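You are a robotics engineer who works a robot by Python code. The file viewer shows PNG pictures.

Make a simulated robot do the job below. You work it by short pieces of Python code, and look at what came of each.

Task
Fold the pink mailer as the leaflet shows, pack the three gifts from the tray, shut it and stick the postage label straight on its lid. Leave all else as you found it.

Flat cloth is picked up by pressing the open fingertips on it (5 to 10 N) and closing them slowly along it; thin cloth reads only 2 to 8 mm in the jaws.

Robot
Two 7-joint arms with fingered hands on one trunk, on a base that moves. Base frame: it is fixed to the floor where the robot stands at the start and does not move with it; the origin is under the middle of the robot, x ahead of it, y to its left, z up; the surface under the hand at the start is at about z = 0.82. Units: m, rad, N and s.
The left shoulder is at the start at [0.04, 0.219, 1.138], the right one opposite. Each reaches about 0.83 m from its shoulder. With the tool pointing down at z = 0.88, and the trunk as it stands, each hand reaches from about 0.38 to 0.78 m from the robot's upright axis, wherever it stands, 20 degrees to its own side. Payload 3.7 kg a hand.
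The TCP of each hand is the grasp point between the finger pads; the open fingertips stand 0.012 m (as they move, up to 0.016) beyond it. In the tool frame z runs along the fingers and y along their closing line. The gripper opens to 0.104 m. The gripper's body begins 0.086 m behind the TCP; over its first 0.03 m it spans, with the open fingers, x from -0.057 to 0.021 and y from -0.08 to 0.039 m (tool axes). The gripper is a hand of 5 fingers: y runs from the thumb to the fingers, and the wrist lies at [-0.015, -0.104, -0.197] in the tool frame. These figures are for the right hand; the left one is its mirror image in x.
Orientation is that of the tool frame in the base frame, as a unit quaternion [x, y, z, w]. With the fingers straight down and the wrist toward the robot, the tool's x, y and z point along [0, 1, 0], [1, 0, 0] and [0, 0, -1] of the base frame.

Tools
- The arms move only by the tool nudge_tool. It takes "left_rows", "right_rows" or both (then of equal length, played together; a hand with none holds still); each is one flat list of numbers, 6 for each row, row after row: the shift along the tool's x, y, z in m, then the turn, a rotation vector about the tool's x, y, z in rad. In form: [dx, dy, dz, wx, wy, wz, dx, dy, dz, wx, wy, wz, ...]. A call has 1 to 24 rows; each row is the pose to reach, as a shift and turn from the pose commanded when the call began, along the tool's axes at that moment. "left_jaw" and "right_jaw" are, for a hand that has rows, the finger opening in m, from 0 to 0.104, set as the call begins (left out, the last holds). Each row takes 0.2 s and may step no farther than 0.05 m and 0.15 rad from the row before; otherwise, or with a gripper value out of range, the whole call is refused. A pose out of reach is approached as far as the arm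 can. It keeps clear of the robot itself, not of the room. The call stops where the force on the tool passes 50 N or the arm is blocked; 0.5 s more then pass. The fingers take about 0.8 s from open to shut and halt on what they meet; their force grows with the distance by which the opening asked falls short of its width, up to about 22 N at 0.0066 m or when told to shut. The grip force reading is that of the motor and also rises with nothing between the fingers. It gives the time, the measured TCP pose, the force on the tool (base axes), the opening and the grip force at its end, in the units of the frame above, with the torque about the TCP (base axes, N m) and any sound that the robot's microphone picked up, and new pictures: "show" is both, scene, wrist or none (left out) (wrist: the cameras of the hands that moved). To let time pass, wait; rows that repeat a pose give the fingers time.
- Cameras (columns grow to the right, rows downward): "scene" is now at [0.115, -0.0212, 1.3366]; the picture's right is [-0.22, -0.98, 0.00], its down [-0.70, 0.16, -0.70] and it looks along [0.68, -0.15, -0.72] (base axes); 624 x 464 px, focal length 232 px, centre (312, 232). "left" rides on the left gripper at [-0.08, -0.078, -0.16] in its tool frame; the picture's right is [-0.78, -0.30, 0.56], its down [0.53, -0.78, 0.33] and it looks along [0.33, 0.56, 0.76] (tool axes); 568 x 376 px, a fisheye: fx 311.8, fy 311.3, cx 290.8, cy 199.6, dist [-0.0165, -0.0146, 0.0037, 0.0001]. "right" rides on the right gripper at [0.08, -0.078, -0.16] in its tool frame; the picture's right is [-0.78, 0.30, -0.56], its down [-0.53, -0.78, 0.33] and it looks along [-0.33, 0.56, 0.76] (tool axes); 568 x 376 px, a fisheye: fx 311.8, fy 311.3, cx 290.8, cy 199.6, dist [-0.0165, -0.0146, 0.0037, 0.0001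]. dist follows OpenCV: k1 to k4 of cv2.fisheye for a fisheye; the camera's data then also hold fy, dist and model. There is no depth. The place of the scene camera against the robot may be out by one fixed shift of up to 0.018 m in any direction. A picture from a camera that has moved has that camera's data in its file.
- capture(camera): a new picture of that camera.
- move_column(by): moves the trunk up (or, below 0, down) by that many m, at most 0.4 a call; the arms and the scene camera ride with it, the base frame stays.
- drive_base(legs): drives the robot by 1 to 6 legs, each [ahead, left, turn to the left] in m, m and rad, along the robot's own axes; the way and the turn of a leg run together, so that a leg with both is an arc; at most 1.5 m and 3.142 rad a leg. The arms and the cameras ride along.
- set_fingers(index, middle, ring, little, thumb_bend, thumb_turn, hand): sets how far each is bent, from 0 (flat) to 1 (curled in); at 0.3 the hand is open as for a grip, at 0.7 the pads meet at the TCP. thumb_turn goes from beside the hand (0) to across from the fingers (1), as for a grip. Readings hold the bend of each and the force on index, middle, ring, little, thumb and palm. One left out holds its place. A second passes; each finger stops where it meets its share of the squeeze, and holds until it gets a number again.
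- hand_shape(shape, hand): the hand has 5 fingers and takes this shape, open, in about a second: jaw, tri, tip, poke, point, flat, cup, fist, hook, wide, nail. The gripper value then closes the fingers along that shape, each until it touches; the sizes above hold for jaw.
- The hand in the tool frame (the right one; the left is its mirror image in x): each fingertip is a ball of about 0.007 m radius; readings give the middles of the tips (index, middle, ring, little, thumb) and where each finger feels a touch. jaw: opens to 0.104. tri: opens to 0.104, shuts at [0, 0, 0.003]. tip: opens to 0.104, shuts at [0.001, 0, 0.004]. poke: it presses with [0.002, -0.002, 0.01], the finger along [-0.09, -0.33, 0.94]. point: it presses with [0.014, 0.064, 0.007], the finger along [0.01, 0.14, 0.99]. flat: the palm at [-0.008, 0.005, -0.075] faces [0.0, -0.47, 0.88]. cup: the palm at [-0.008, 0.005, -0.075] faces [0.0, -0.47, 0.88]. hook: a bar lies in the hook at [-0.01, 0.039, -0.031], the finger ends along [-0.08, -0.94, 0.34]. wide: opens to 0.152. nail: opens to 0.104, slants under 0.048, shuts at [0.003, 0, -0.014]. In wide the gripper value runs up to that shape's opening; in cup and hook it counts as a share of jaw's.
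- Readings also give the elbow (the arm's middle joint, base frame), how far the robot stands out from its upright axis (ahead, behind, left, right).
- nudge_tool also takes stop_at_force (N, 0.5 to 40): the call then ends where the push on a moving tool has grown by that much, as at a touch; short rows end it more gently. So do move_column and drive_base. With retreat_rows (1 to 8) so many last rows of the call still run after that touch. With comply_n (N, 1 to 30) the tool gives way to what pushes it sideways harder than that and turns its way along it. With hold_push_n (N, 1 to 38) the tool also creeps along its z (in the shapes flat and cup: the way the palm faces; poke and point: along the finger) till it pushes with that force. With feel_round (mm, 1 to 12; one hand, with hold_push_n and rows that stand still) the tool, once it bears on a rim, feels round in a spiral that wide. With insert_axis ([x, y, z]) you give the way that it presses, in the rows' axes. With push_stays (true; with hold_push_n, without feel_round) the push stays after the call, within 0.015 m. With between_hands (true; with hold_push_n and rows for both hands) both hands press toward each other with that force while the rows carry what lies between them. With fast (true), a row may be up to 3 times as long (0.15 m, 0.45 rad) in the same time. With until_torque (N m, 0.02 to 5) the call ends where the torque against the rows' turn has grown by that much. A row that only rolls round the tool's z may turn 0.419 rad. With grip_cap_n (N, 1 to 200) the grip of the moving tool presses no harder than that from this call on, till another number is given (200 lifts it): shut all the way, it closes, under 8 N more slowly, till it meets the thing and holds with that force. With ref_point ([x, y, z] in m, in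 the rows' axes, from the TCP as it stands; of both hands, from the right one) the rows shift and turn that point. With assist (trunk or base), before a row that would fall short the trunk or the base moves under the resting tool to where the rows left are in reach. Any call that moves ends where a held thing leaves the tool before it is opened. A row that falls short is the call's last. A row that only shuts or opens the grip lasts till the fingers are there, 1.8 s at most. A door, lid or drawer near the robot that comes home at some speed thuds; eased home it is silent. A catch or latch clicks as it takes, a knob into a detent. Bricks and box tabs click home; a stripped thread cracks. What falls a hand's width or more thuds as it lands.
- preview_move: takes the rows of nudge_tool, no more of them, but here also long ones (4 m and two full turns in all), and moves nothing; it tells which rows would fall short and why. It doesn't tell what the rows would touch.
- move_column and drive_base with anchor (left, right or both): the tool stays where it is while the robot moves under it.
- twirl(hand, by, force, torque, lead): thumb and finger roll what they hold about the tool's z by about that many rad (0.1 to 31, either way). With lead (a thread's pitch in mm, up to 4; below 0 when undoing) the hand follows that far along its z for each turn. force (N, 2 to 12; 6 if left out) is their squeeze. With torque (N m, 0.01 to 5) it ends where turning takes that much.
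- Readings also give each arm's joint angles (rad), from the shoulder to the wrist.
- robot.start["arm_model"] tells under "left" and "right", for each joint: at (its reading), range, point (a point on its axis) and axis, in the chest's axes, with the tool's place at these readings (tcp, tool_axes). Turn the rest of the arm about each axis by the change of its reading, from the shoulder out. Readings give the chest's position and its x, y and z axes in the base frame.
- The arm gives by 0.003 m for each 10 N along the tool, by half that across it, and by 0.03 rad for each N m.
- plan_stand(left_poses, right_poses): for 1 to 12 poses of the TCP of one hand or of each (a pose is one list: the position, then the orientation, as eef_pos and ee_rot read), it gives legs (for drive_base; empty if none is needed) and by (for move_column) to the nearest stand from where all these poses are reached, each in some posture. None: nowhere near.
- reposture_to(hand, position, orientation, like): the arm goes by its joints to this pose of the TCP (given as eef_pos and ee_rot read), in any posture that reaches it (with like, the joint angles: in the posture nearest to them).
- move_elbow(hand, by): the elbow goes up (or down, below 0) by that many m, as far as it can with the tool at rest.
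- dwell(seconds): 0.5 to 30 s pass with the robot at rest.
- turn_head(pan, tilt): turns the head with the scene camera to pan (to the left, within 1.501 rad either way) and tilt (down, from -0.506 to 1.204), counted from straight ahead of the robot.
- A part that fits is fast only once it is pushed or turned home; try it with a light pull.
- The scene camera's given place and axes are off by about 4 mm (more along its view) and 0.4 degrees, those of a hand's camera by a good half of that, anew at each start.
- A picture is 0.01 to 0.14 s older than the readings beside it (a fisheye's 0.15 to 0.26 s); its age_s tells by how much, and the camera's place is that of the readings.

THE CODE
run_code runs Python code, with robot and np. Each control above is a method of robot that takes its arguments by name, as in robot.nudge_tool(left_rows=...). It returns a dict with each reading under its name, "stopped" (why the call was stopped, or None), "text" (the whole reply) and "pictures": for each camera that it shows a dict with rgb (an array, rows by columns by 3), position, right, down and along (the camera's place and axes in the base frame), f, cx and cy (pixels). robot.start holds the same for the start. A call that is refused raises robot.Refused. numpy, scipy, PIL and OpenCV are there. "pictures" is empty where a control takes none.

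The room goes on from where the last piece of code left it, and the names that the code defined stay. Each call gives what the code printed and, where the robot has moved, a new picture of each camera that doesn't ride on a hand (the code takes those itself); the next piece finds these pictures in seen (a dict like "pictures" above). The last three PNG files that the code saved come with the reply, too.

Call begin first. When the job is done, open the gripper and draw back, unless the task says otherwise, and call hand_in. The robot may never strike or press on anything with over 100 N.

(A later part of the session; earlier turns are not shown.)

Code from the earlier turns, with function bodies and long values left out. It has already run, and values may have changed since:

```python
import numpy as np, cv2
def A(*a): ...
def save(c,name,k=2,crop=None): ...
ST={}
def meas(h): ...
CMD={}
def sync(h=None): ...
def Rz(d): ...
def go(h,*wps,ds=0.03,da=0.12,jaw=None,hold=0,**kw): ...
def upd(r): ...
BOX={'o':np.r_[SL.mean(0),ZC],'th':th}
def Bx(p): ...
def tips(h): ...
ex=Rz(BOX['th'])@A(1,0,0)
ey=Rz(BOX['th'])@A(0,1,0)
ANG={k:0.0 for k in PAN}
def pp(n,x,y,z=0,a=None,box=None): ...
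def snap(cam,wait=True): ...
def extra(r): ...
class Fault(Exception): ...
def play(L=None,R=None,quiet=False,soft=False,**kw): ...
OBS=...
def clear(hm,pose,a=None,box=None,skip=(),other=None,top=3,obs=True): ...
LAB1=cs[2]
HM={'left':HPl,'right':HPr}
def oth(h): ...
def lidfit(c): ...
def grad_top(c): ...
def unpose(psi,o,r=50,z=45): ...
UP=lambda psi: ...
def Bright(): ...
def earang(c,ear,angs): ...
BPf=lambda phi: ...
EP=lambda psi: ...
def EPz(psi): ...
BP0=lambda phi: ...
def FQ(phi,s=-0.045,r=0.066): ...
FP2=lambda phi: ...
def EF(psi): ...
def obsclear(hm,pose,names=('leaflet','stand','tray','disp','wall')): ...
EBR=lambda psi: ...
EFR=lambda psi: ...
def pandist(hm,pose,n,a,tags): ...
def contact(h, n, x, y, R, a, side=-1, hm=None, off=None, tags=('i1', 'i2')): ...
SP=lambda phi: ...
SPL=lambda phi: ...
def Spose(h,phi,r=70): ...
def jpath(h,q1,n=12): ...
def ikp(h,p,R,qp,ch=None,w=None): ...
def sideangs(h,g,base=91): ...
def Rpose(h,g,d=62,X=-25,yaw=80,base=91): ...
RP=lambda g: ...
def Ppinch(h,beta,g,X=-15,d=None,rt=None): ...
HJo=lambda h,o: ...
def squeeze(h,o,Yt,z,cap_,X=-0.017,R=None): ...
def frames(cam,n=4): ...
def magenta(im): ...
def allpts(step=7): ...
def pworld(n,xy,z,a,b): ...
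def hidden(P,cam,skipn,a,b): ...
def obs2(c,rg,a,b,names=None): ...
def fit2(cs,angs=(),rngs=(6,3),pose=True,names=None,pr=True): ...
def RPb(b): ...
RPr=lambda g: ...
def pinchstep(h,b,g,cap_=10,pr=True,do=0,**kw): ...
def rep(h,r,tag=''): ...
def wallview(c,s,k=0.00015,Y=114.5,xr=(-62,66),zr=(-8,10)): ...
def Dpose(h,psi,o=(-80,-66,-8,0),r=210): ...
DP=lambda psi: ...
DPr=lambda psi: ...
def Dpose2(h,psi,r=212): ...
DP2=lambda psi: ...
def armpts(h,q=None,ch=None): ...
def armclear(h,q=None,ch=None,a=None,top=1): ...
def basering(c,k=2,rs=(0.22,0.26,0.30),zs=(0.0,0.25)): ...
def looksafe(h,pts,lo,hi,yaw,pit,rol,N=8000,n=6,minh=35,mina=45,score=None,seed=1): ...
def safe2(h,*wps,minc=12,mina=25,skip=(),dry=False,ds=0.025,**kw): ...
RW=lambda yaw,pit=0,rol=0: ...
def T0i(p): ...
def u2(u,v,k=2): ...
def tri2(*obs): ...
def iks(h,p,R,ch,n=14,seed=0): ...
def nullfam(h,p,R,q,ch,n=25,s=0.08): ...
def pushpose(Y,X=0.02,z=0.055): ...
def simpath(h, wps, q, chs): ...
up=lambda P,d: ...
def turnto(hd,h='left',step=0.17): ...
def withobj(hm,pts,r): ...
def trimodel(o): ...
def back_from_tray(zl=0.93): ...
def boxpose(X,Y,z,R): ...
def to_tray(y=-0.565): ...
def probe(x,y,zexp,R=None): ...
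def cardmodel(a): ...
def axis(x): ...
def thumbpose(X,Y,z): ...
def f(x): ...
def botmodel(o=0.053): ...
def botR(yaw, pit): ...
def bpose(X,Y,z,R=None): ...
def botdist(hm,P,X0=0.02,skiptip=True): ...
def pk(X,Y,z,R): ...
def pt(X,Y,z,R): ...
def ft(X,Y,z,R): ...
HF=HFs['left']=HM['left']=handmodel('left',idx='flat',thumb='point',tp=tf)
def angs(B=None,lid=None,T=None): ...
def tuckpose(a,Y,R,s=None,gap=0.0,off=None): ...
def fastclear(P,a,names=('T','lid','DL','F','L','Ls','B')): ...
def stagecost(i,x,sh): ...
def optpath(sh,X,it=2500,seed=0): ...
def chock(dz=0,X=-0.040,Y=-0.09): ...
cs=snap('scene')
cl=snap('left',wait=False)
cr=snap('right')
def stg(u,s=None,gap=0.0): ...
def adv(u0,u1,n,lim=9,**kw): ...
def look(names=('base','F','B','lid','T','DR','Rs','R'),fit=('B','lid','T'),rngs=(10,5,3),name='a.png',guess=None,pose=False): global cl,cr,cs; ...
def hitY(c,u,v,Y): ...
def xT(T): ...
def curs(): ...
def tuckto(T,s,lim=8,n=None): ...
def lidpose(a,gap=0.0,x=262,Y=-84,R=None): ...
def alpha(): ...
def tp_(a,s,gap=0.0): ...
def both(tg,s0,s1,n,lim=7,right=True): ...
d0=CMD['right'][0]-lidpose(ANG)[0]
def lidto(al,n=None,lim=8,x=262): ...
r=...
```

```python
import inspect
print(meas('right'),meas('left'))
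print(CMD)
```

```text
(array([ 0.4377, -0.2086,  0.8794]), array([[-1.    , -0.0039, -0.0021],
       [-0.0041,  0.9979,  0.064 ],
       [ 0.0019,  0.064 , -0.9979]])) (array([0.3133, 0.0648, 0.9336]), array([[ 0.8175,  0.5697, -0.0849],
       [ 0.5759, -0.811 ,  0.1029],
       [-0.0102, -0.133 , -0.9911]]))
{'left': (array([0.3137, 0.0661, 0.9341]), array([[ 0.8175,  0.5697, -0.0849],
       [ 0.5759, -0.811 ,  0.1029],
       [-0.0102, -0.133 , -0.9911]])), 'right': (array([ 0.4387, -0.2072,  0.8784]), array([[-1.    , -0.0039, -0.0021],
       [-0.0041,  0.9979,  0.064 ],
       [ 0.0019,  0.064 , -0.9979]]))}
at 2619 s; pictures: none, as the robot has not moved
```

```python
P,R=CMD['right']
go('right',(P+A([0,0,0.015]),R),ds=0.005)
go('right',(P+A([0,0,0.07]),R),ds=0.02)
r=robot.dwell(seconds=3); upd(r) if False else None
cs=snap('scene'); cr=snap('right'); cl=snap('left')
save(cs,'a.png',k=2); save(cr,'b.png',k=2); save(cl,'c.png',k=2)
```

```text
Traceback (most recent call last):
  File "code265", line 2, in <module>
    go('right',(P+A([0,0,0.015]),R),ds=0.005)
    ~~^^^^^^^^^^^^^^^^^^^^^^^^^^^^^^^^^^^^^^^
  File "code30", line 9, in play
    for h,Q in hs: a[h+'_rows']=torows(h,Q[i:i+ch])
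                                ~~~~~~^^^^^^^^^^^^^
ValueError: matmul: Input operand 1 has a mismatch in its core dimension 0, with gufunc signature (n?,k),(k,m?)->(n?,m?) (size 1 is different from 3)
at 2619 s; pictures: none, as the robot has not moved
```

```python
print(A(1,2,3))
P,R=CMD['right']
print(P)
go('right',(P+A(0,0,0.015),R),ds=0.005)
go('right',(P+A(0,0,0.07),R),ds=0.02)
r=robot.dwell(seconds=3)
cs=snap('scene'); cr=snap('right'); cl=snap('left')
save(cs,'a.png',k=2); save(cr,'b.png',k=2); save(cl,'c.png',k=2)
```

```text
[1. 2. 3.]
[ 0.4387 -0.2072  0.8784]
R p=[ 0.4384 -0.2081  0.8962] err=[-0.3 -0.9  2.8] ang=0.000 F=[0.0, -0.4, -0.3] T=[0.04, -0.01, 0.03] open=0.0450 ff=[0.0, 0.1, 0.0, 0.0, 0.1, 0.0]
R p=[ 0.4383 -0.2091  0.95  ] err=[-0.4 -1.9  1.6] ang=0.000 F=[0.7, 0.0, 0.9] T=[0.01, 0.01, 0.02] open=0.0450 ff=[0.0, 0.0, 0.0, 0.0, 0.1, 0.0]
at 2625 s; pictures: scene, a.png, b.png, c.png
```

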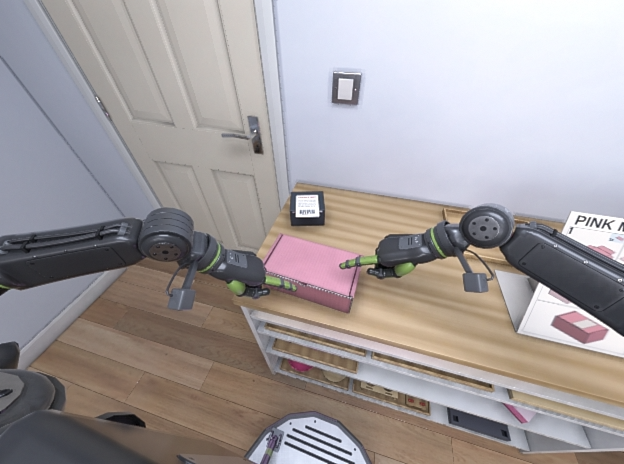

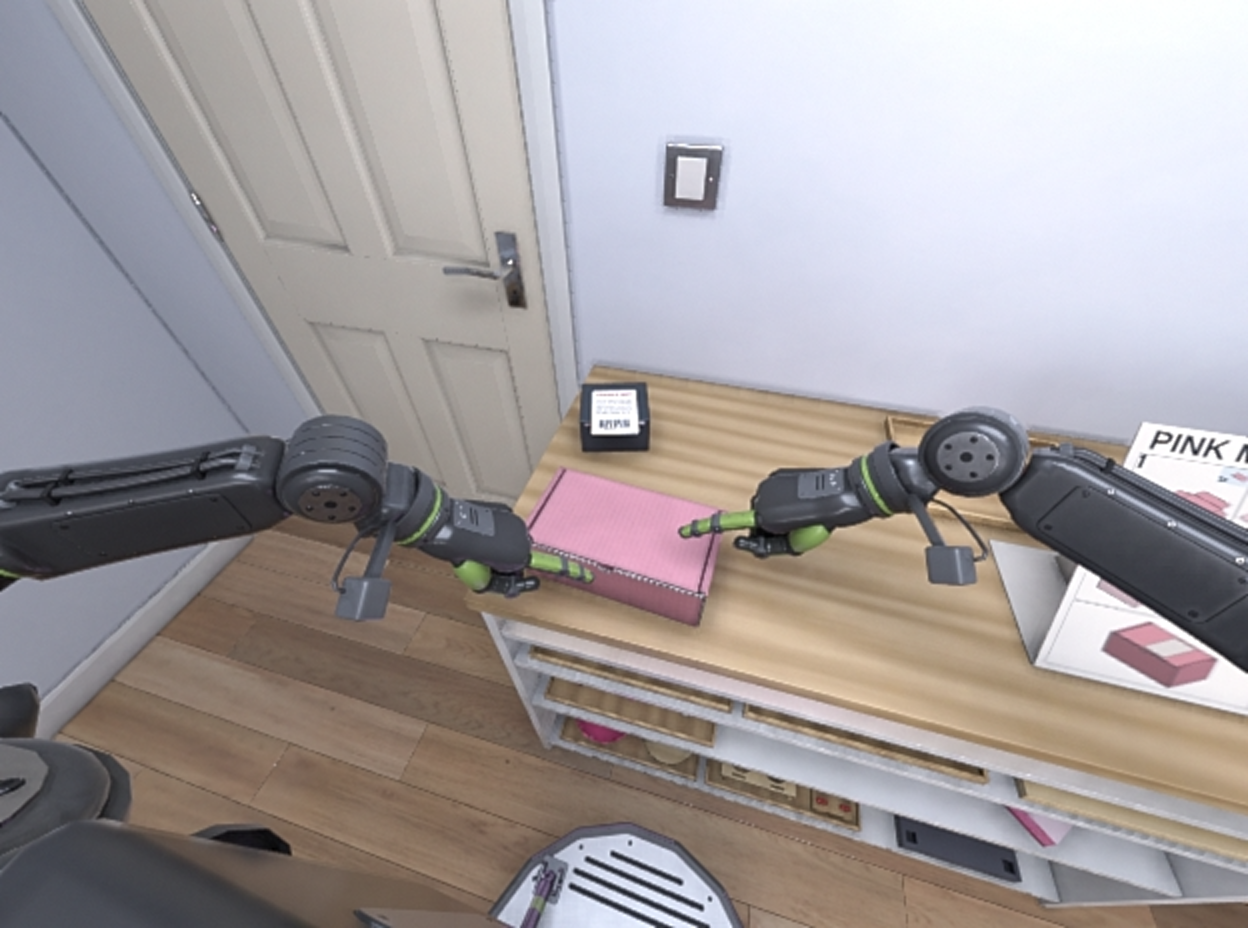

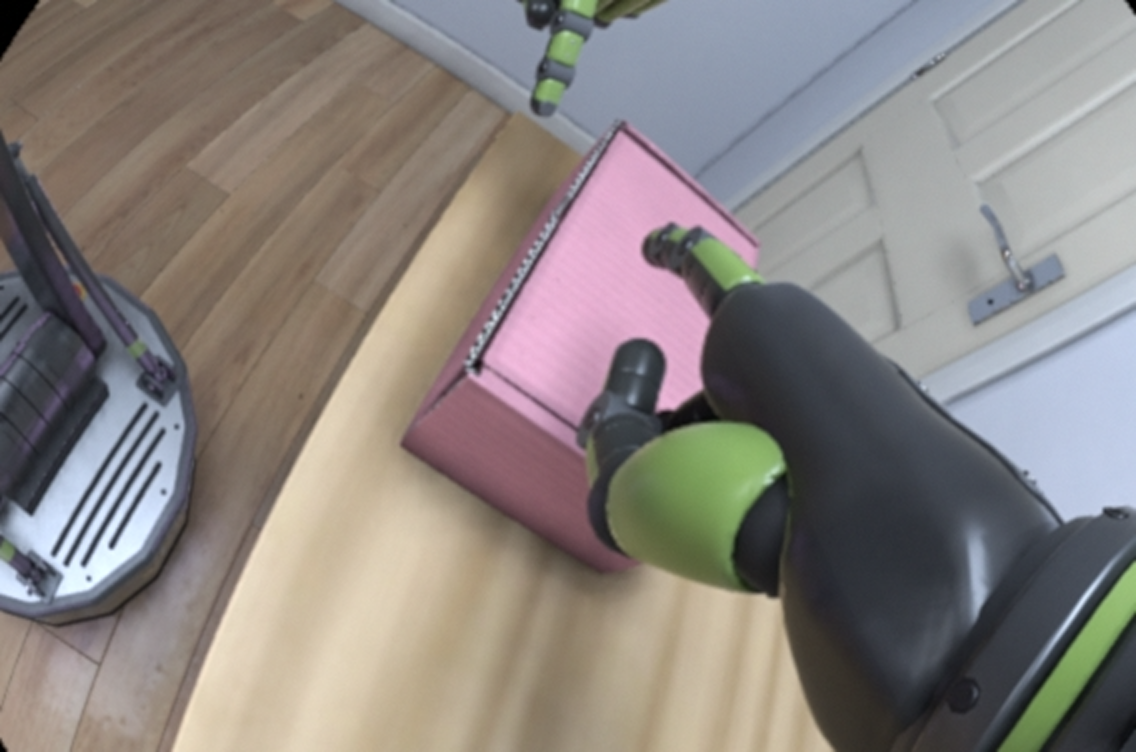

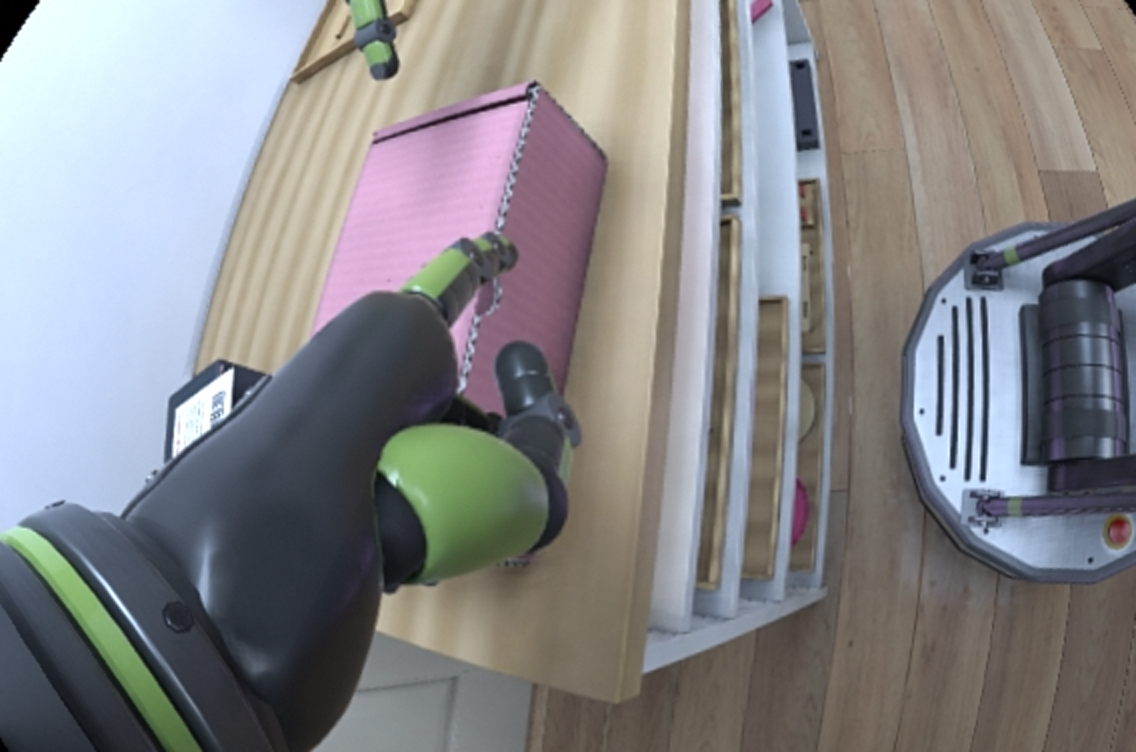

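```python
save(cs,'a.png',k=8,crop=(250,220,380,320)); save(cr,'b.png',k=5,crop=(190,50,400,300)); save(cl,'c.png',k=5,crop=(140,30,320,300))
print(BOX,ANG)
```

```text
{'o': array([ 0.4729, -0.0295,  0.822 ]), 'th': np.float64(-2.173122885213988)} {'base': 0.0, 'F': 86.52099556442936, 'B': 90, 'FL': 91.0, 'FR': 91.0, 'BL': 91.0, 'BR': 88.0, 'lid': 90, 'DL': 94.0, 'DR': 93.0, 'T': 90, 'L': 90.0, 'R': 90.0, 'Ls': 90.0, 'Rs': 90.0, 'Li': 90.0, 'Ri': 90.0}
at 2625 s; pictures: a.png, b.png, c.png
```

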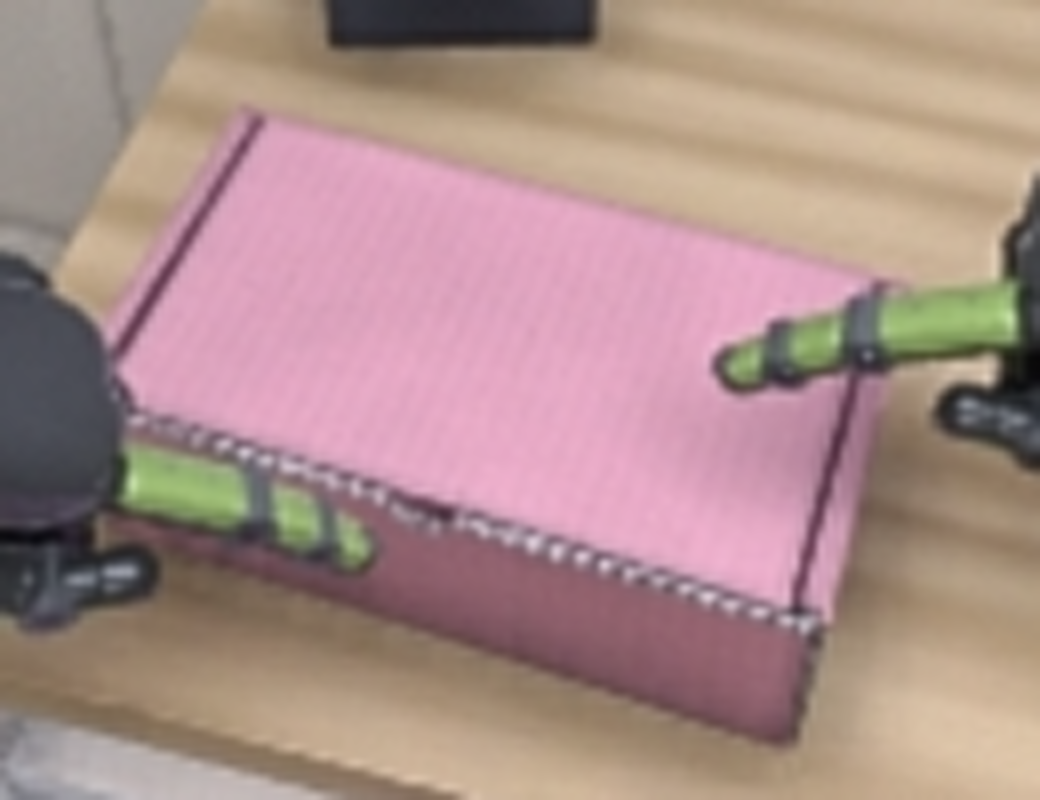

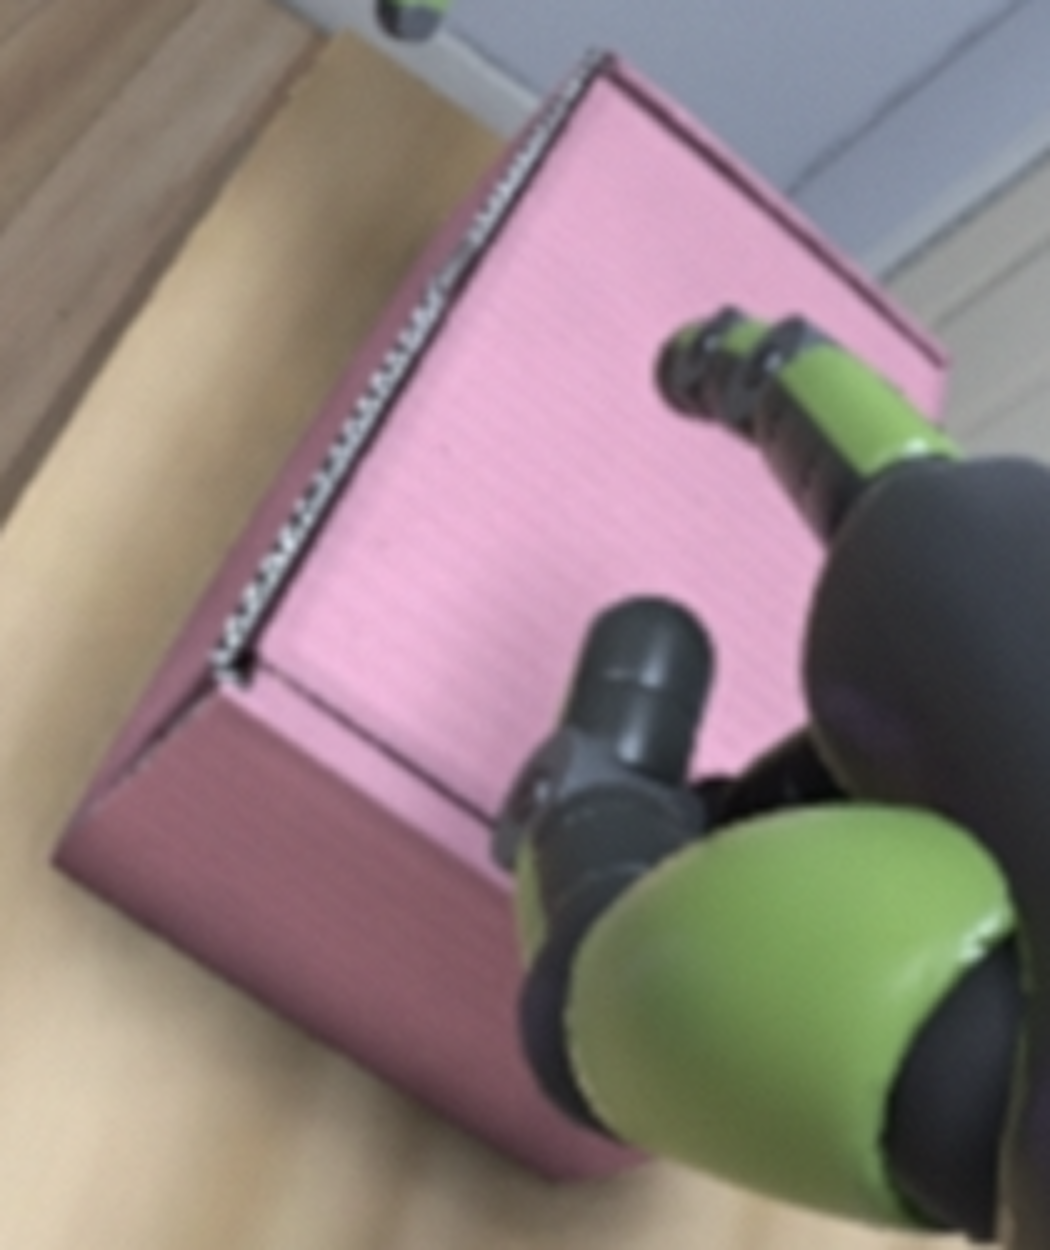

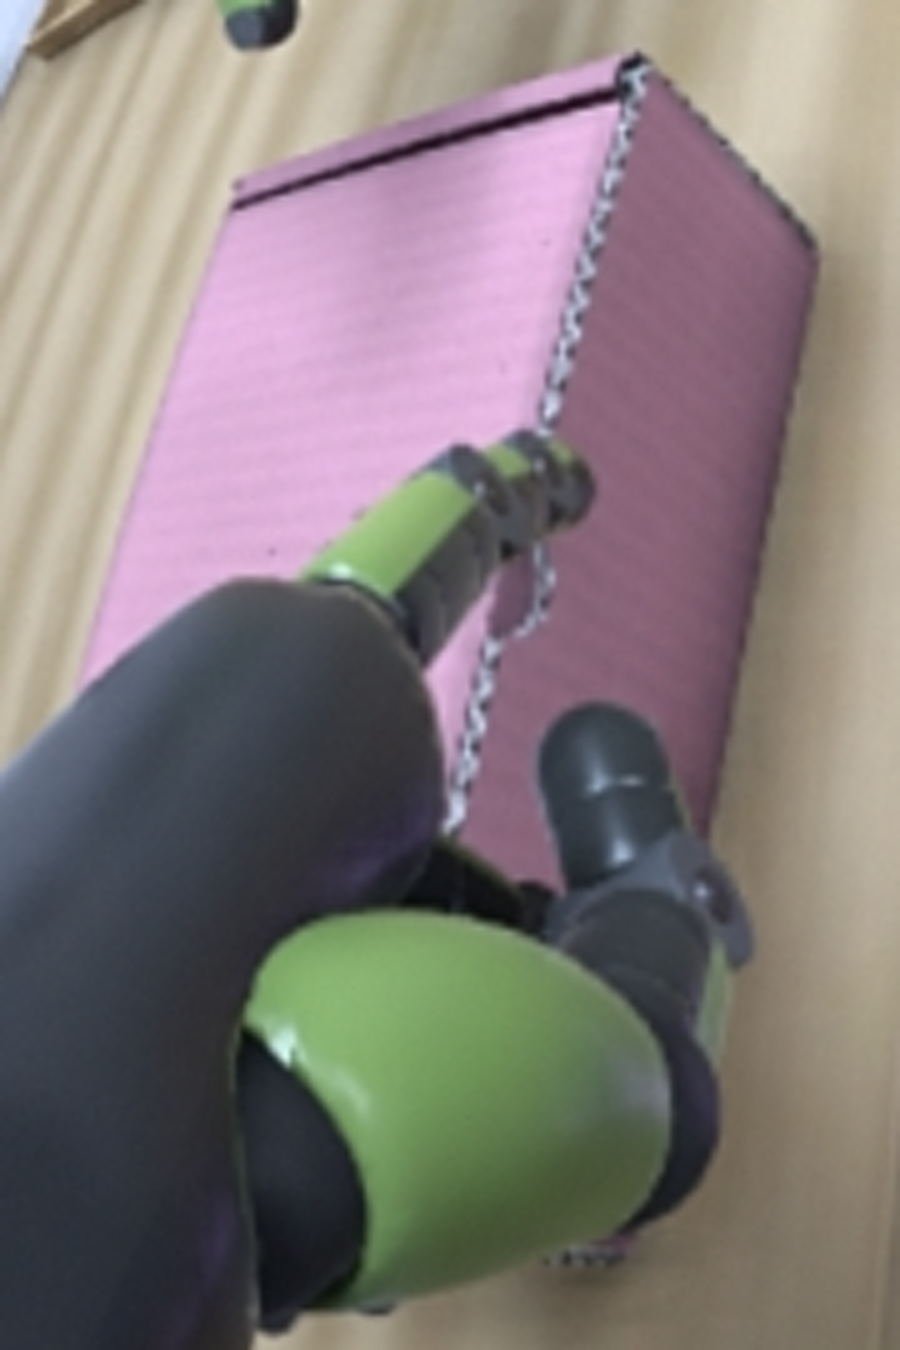

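```python
print(type(LAB1), LAB1.keys() if isinstance(LAB1,dict) else None)
save(LAB1,'a.png',k=2)
save(cs,'b.png',k=12,crop=(275,180,345,240))
print(LAB1['position'],LAB1['along'])
print(OBS.keys() if isinstance(OBS,dict) else OBS)
print(HM.keys(), ST.keys())
```

```text
<class 'dict'> dict_keys(['position', 'right', 'down', 'along', 'f', 'cx', 'cy', 'fy', 'dist', 'model', 'age_s', 'rgb', 'hand', 'tool'])
[0.5995 0.0941 1.0145] [ 0.6463 -0.5495 -0.5295]
dict_keys(['table', 'wall', 'leaflet', 'stand', 'tray', 'disp', 'strut', 'gifts'])
dict_keys(['left', 'right']) dict_keys(['stopped', 'text', 't', 'left_eef_pos', 'left_ee_rot', 'left_contact_force', 'left_torque', 'left_opening', 'left_grasp_force', 'left_shape', 'left_bend', 'left_finger forces', 'left_fingertips', 'left_joint angles', 'left_elbow', 'right_eef_pos', 'right_ee_rot', 'right_contact_force', 'right_torque', 'right_opening', 'right_grasp_force', 'right_shape', 'right_bend', 'right_finger forces', 'right_fingertips', 'right_joint angles', 'right_elbow', 'trunk travel left (down, up)', 'robot x, y, heading', 'stands out', 'chest position', 'chest axes', 'head pan, tilt', 'arm_model', "right joints allow a turn about the tool's z of", "left joints allow a turn about the tool's z of", 'left_touch', 'stopped in row 11 (left hand)', 'stopped in row 8 (left hand)', 'left_still pressing with', 'right_touch', 'stopped in row 9 (right hand)', 'stopped in row 10 (left hand)', 'stopped in row 8 (right hand)', 'stopped in row 12 (left hand)', 'stopped in row 7 (right hand)', 'left hand out of reach, approached as far as the arm can', 'stopped in row 15 (left hand)', 'stopped in row 10 (right hand)', 'right hand out of reach, approached as far as the arm can', 'right_still pressing with', 'stopped in row 11 (right hand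)', 'stopped in row 2 (left hand)', 'heard', 'stopped in row 16 (left hand)', 'stopped in row 17 (left hand)', 'stopped in row 19 (left hand)', 'stopped in row 14 (left hand)', 'stopped in row 21 (left hand)', 'stopped in row 15 (right hand)', 'left_mean force', 'right_mean force'])
at 2625 s; pictures: a.png, b.png
```

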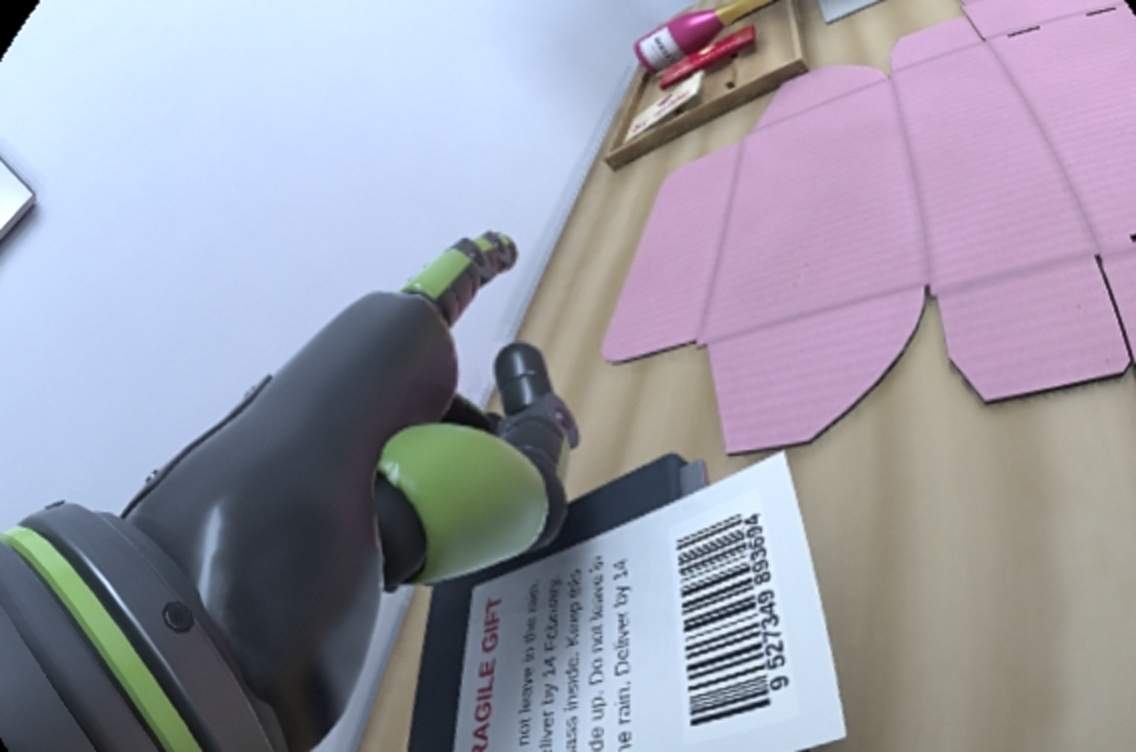

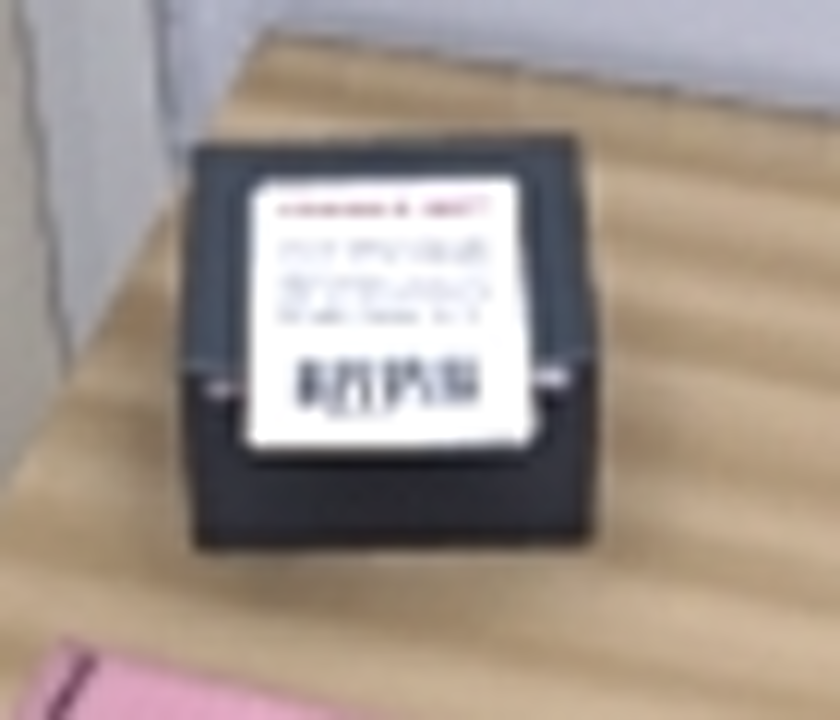

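```python
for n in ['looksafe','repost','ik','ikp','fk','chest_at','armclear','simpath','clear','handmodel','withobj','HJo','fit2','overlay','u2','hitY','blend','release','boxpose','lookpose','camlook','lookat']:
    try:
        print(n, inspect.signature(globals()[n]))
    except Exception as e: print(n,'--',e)
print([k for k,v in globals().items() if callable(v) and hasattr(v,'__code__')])
print(OBS['disp'])
print(ST['left_joint angles'],ST['right_joint angles'],ST['robot x, y, heading'],ST['chest position'],ST['trunk travel left (down, up)'])
```

```text
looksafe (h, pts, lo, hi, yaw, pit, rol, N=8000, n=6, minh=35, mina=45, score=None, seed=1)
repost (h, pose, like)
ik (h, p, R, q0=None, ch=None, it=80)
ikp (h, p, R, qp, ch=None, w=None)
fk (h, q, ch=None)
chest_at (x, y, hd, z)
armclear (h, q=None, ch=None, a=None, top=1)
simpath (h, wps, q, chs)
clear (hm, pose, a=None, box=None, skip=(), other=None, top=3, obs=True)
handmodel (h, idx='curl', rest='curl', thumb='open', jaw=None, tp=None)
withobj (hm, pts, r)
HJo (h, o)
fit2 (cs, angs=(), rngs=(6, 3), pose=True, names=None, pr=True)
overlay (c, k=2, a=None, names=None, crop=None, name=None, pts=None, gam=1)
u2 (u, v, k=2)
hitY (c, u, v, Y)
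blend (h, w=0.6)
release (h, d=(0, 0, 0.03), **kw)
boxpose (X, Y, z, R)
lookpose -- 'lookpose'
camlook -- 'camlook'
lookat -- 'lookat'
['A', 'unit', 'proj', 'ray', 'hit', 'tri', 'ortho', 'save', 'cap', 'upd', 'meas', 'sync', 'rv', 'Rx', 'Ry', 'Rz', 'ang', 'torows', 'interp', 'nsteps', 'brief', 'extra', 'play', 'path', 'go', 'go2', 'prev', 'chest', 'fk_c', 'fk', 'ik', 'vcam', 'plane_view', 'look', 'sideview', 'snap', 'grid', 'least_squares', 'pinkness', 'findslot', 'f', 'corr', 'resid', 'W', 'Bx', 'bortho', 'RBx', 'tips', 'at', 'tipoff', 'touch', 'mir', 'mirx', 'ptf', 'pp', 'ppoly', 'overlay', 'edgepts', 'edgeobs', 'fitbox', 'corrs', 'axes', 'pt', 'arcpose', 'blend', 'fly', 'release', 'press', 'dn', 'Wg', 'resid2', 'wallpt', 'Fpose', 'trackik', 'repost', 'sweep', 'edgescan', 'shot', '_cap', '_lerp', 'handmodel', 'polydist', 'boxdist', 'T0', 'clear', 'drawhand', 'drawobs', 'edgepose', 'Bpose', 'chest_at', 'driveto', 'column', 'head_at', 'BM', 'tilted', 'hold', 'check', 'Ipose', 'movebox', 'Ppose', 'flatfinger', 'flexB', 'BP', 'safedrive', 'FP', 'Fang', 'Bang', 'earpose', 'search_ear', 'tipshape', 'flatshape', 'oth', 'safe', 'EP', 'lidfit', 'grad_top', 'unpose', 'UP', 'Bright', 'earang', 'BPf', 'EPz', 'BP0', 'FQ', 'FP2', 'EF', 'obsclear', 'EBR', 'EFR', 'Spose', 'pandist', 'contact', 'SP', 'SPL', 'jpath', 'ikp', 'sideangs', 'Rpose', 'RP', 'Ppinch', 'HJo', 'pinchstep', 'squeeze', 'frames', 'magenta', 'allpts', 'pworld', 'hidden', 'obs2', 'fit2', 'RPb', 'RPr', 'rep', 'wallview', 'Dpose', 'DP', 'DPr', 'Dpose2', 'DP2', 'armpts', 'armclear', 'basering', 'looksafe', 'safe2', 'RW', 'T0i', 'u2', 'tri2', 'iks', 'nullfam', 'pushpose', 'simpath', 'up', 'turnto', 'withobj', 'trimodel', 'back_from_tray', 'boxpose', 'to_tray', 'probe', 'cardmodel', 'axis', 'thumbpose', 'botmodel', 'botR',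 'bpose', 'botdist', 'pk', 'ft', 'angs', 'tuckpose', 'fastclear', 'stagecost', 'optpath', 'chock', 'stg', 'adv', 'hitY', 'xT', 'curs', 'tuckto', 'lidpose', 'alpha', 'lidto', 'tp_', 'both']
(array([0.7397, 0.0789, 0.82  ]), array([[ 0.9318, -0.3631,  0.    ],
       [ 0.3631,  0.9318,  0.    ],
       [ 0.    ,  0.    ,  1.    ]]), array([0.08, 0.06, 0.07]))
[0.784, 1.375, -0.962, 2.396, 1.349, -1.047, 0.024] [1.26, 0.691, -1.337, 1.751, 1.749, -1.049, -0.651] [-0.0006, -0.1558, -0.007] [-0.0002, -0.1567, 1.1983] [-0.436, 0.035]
at 2625 s; pictures: none, as the robot has not moved
```

```python
dp=[A(0.74+dx,0.079+dy,z) for dx in(-0.11,0.07) for dy in (-0.08,0.08) for z in (0.83,0.9)]
resR=looksafe('right',dp,A(0.55,-0.25,0.9),A(0.78,0.0,1.02),(30,130),(-20,50),(-30,40))
print(type(resR)); 
resL=looksafe('left',dp,A(0.45,-0.1,0.93),A(0.8,0.2,1.05),(-80,30),(-20,50),(-40,30))
```

```text
0.29 [ 0.7033 -0.0022  0.9989] [ 48. -19. -30.] [ 1.39 -0.26 -1.43  0.64  0.53 -0.65  0.36] [0.5207 0.0177 1.0662] (121.6, 't2', 'disp') (179.0, 'fore', 'Rs')
0.326 [ 0.656  -0.0778  0.9291] [31. -4. 10.] [ 1.36  0.   -1.43  0.74  1.35 -0.77  0.22] [ 0.5512 -0.0799  1.0943] (72.5, 'i2', 'disp') (164.1, 'fore', 'R')
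0.331 [ 0.6771 -0.0266  0.9659] [ 73. -18. -18.] [ 1.31 -0.09 -1.23  0.61  1.6  -0.63 -0.92] [ 0.5227 -0.0991  1.0619] (96.7, 't2', 'disp') (164.0, 'fore', 'Rs')
0.333 [ 0.6758 -0.0445  0.9772] [ 53.  -8. -14.] [ 1.44 -0.12 -1.43  0.66  1.25 -0.75 -0.17] [ 0.5242 -0.0519  1.1006] (106.6, 't2', 'disp') (199.6, 'fore', 'Rs')
0.333 [ 0.6906 -0.0533  0.9977] [ 57.  -7. -24.] [ 1.48 -0.12 -1.46  0.7   1.12 -0.75 -0.17] [ 0.5237 -0.0532  1.0998] (122.5, 't2', 'disp') (212.6, 'fore', 'Rs')
0.334 [ 0.6581 -0.0163  1.0153] [ 38. -12. -26.] [ 1.49 -0.22 -1.5   0.84  0.65 -1.    0.53] [0.4928 0.036  1.106 ] (140.4, 't2', 'disp') (214.6, 'fore', 'Rs')
<class 'list'>
0.259 [0.7147 0.1443 0.9594] [-29.  -2.  17.] [ 1.24  0.53 -0.95  0.88  1.   -0.98 -0.36] [0.5829 0.077  1.0847] (83.6, 't2', 'disp') (186.0, 'fore', 'L')
0.263 [0.6719 0.1493 0.9421] [-6. -5.  8.] [ 1.11  0.67 -0.95  1.21  0.78 -1.06  0.3 ] [0.5713 0.0587 1.0808] (70.3, 't2', 'disp') (175.6, 'fore', 'Ls')
0.263 [0.727  0.1413 0.9738] [-41.  -3.  23.] [ 1.25  0.53 -0.93  0.85  1.1  -0.93 -0.66] [0.5751 0.0929 1.0841] (95.8, 't2', 'disp') (190.5, 'fore', 'L')
0.268 [0.6583 0.1032 0.9646] [ 14. -13.  22.] [ 1.13  0.48 -1.08  1.35  0.21 -1.5   0.85] [ 0.5911 -0.0509  1.0611] (89.2, 't2', 'disp') (141.0, 'fore', 'Ls')
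0.268 [0.694  0.1361 0.9492] [-56. -14.  27.] [ 1.04  0.71 -0.86  1.09  1.46 -0.74 -1.03] [0.519  0.1393 1.0324] (71.7, 't2', 'disp') (178.8, 'fore', 'Ls')
0.273 [0.6955 0.1328 0.9891] [25. -4. 14.] [ 1.32  0.37 -1.06  0.91  0.44 -1.44  0.8 ] [ 0.6664 -0.0092  1.1178] (114.7, 't2', 'disp') (182.6, 'upper', 'L')
at 2625 s; pictures: none, as the robot has not moved
```

```python
print(resL[0])
PL,RL=CMD['left']
w1=(PL+A(0,0,0.06),RL)
w2=(A(0.55,0.13,1.0),RW(-40,-2,12))
w3=(A(0.7147,0.1443,0.9594),RW(-29,-2,17))
safe2('left',w1,w2,w3,dry=True)
```

```text
(array([0.7147, 0.1443, 0.9594]), array([[ 0.4519,  0.8752,  0.1727],
       [ 0.8441, -0.4822,  0.2347],
       [ 0.2886,  0.0397, -0.9566]]))
hand (65.9, 'i2', 'F') arm (190.6, 'fore', 'Ls') every row is in reach
at 2625 s; pictures: scene
```

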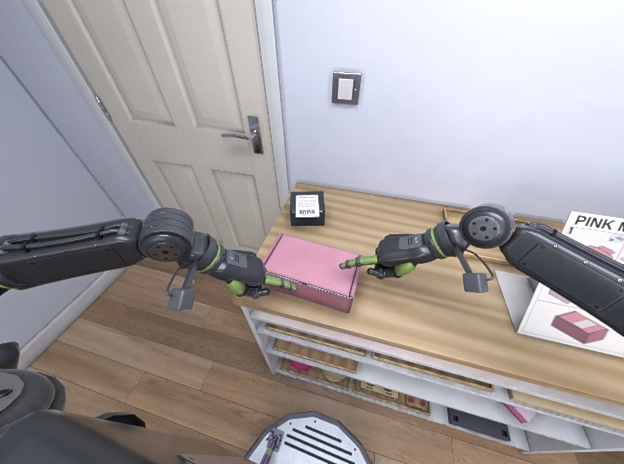

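```python
PR,RR=CMD['right']
safe2('right',(PR+A(0.05,-0.06,0.04),RR))
safe2('left',w1,w2,w3)
cl1=snap('left'); save(cl1,'a.png',k=2)
cr1=snap('right'); save(cr1,'b.png',k=2)
```

```text
ok hand (75.3, 'i2', 'lid') arm planned (169.3, 'fore', 'leaflet') now (170.0, 'fore', 'leaflet')
ok hand (65.9, 'i2', 'F') arm planned (190.6, 'fore', 'Ls') now (192.9, 'fore', 'Ls')
at 2637 s; pictures: scene, a.png, b.png
```

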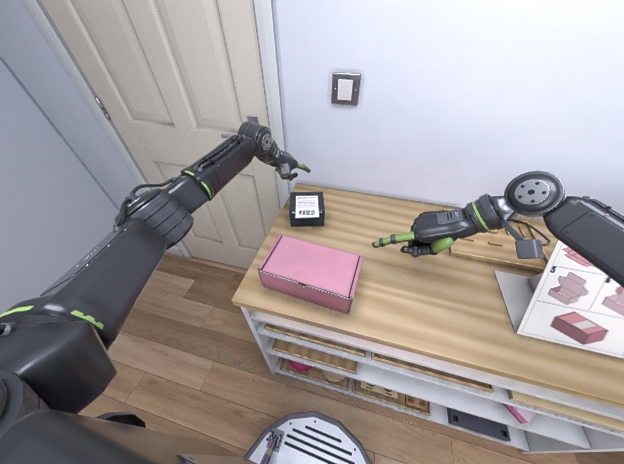

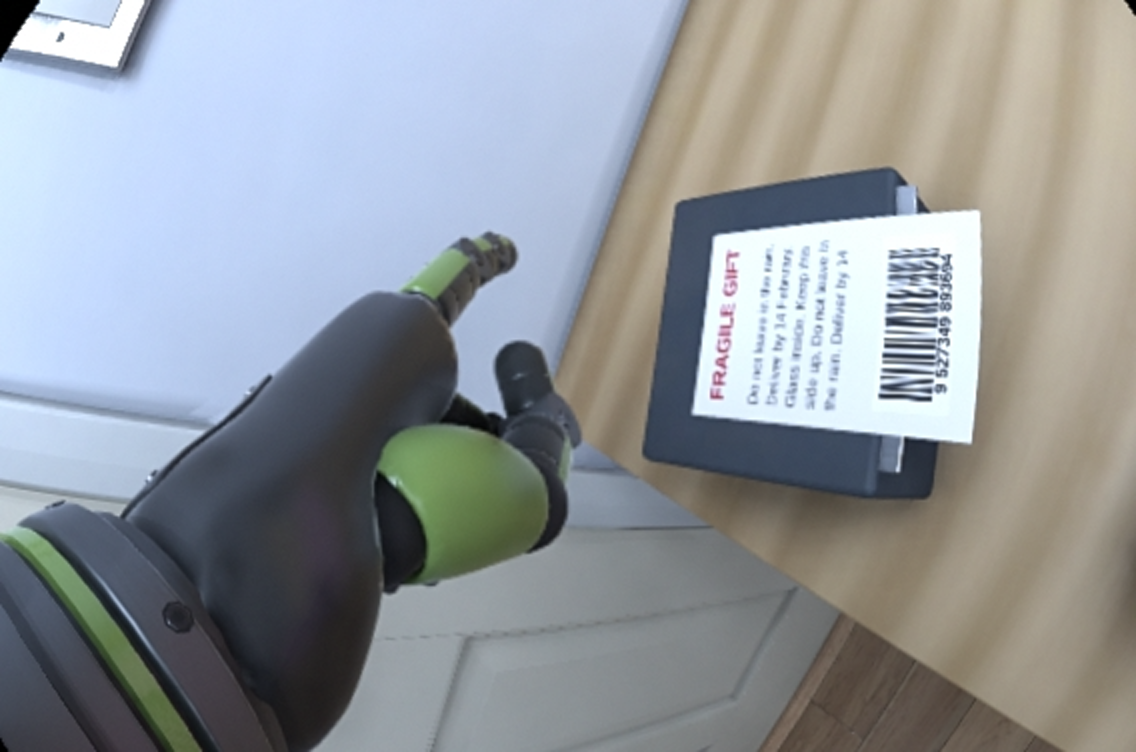

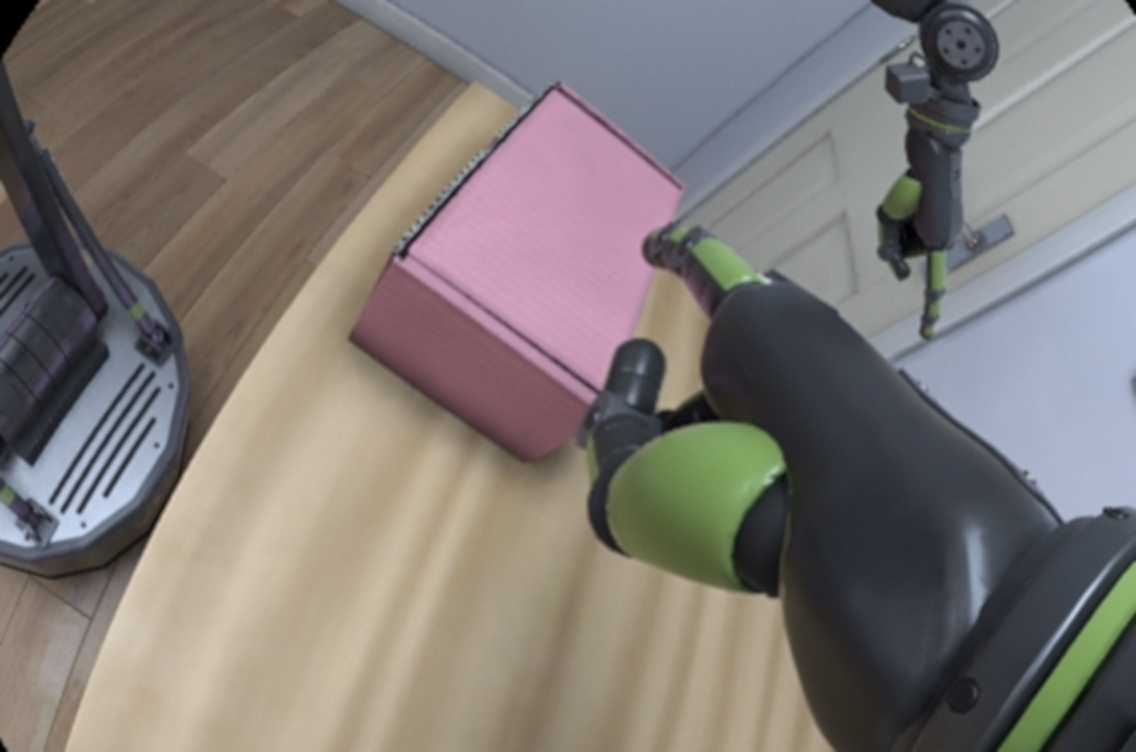

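```python
safe2('left',resL[4])
cl2=snap('left'); save(cl2,'a.png',k=2)
safe2('left',resL[1],resL[3])
cl3=snap('left'); save(cl3,'b.png',k=2)
```

```text
ok hand (71.7, 't2', 'disp') arm planned (176.8, 'fore', 'Ls') now (177.9, 'fore', 'Ls')
ok hand (70.3, 't2', 'disp') arm planned (137.5, 'fore', 'L') now (138.3, 'fore', 'L')
at 2645 s; pictures: scene, a.png, b.png
```

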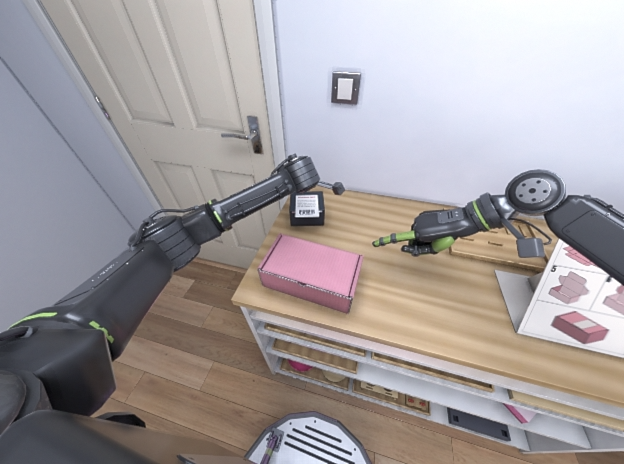

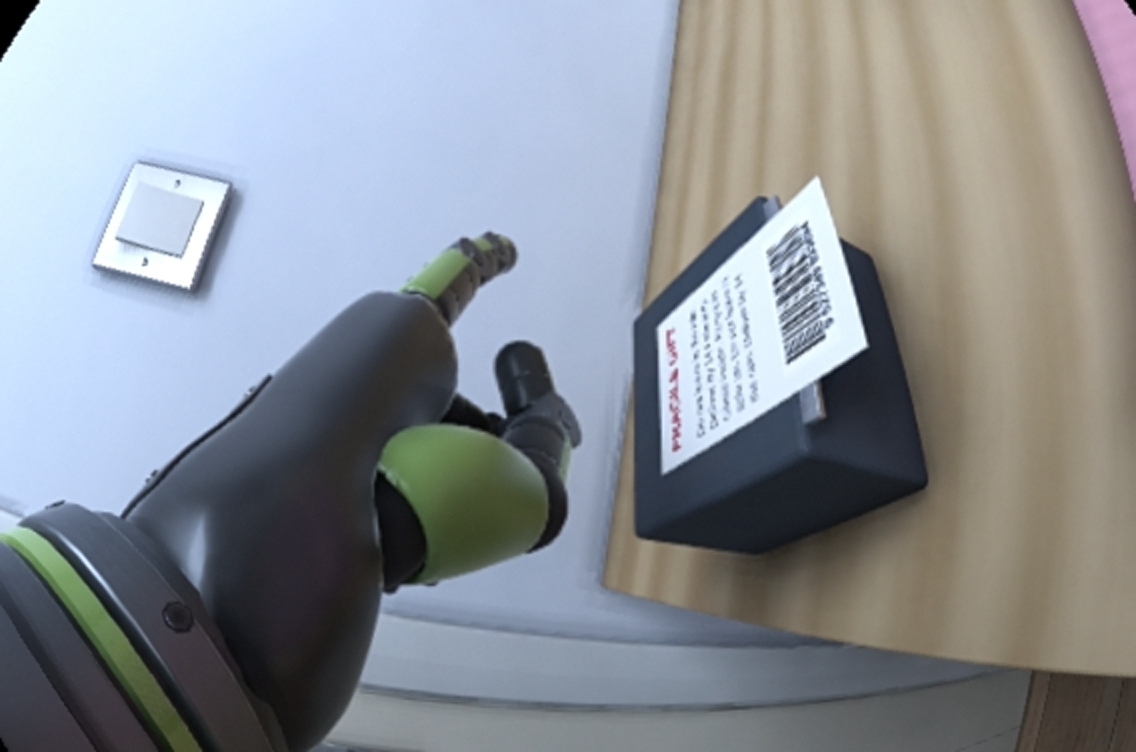

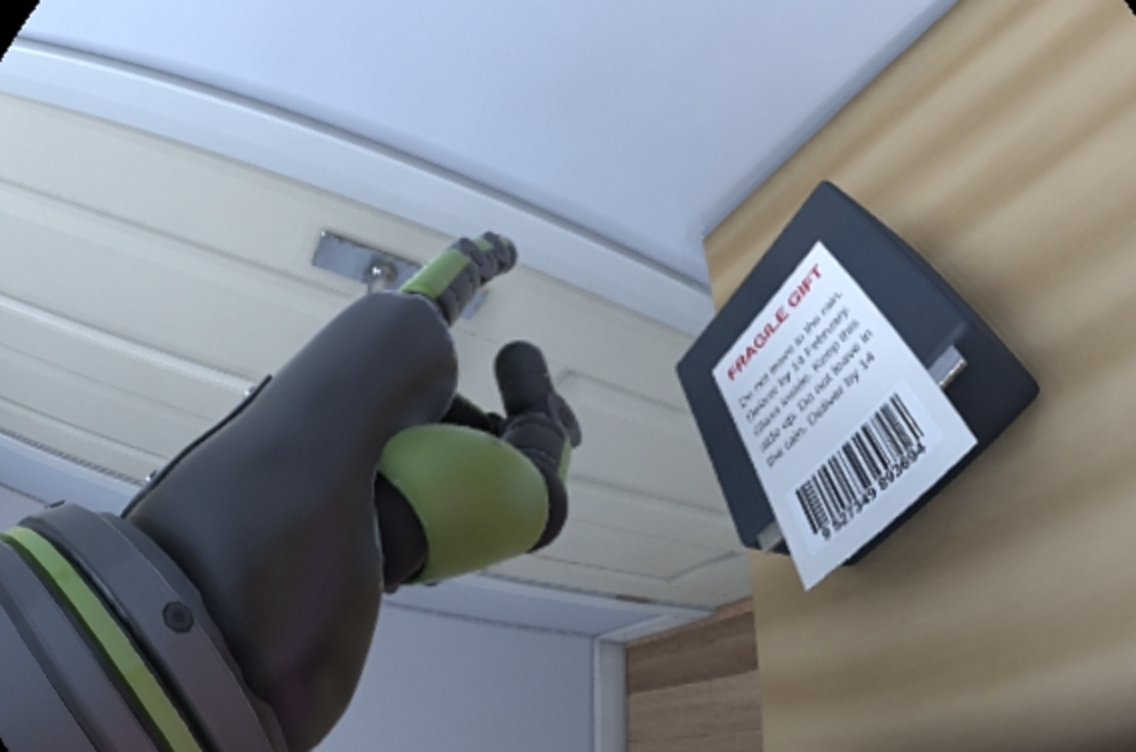

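```python
LABV=[cl1,cl2,cl3]
LP={}
LP['FR']=tri2((cl1,980,210),(cl2,818,176),(cl3,977,441))
LP['FL']=tri2((cl1,971,443),(cl2,867,346),(cl3,806,590))
LP['BR']=tri2((cl1,714,235),(cl2,657,326),(cl3,819,240))
LP['BL']=tri2((cl1,692,414),(cl2,663,474),(cl3,713,371))
LP['dBR']=tri2((cl1,677,203),(cl2,635,321),(cl3,824,181))
LP['dBL']=tri2((cl1,644,458),(cl2,637,535),(cl3,677,369))
LP['dFRt']=tri2((cl1,893,168),(cl2,760,196),(cl3,966,324))
LP['dFLt']=tri2((cl1,868,495),(cl2,806,452),(cl3,745,546))
LP['dFLb']=tri2((cl1,931,498),(cl2,927,485))
LP['dFRb']=tri2((cl2,870,256),(cl3,1039,390))
LP['barR']=tri2((cl1,915,186),(cl2,777,196),(cl3,962,358))
LP['barL']=tri2((cl1,897,472),(cl2,821,419),(cl3,764,549))
for k,v in LP.items(): print(k,v)
```

```text
FR (array([0.6605, 0.0073, 0.8951]), [0.0005, 0.001, 0.0013])
FL (array([0.6357, 0.0783, 0.8953]), [0.0004, 0.0011, 0.0015])
BR (array([0.7671, 0.0442, 0.8949]), [0.0005, 0.0005, 0.001])
BL (array([0.7424, 0.1154, 0.8944]), [0.0007, 0.0006, 0.0013])
dBR (array([0.7978, 0.0338, 0.8919]), [0.0007, 0.0002, 0.0009])
dBL (array([0.7589, 0.1427, 0.8921]), [0.0008, 0.0008, 0.0014])
dFRt (array([ 0.6985, -0.0005,  0.8927]), [0.0008, 0.0007, 0.0012])
dFLt (array([0.6608, 0.1085, 0.8923]), [0.0011, 0.0011, 0.0021])
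dFLb (array([0.6586, 0.1085, 0.8255]), [0.0006, 0.0006])
dFRb (array([ 0.6984, -0.0013,  0.8217]), [0.0009, 0.0009])
barR (array([0.6877, 0.0044, 0.893 ]), [0.0006, 0.0003, 0.0006])
barL (array([0.6557, 0.0978, 0.8926]), [0.0004, 0.0009, 0.001])
at 2645 s; pictures: none, as the robot has not moved
```

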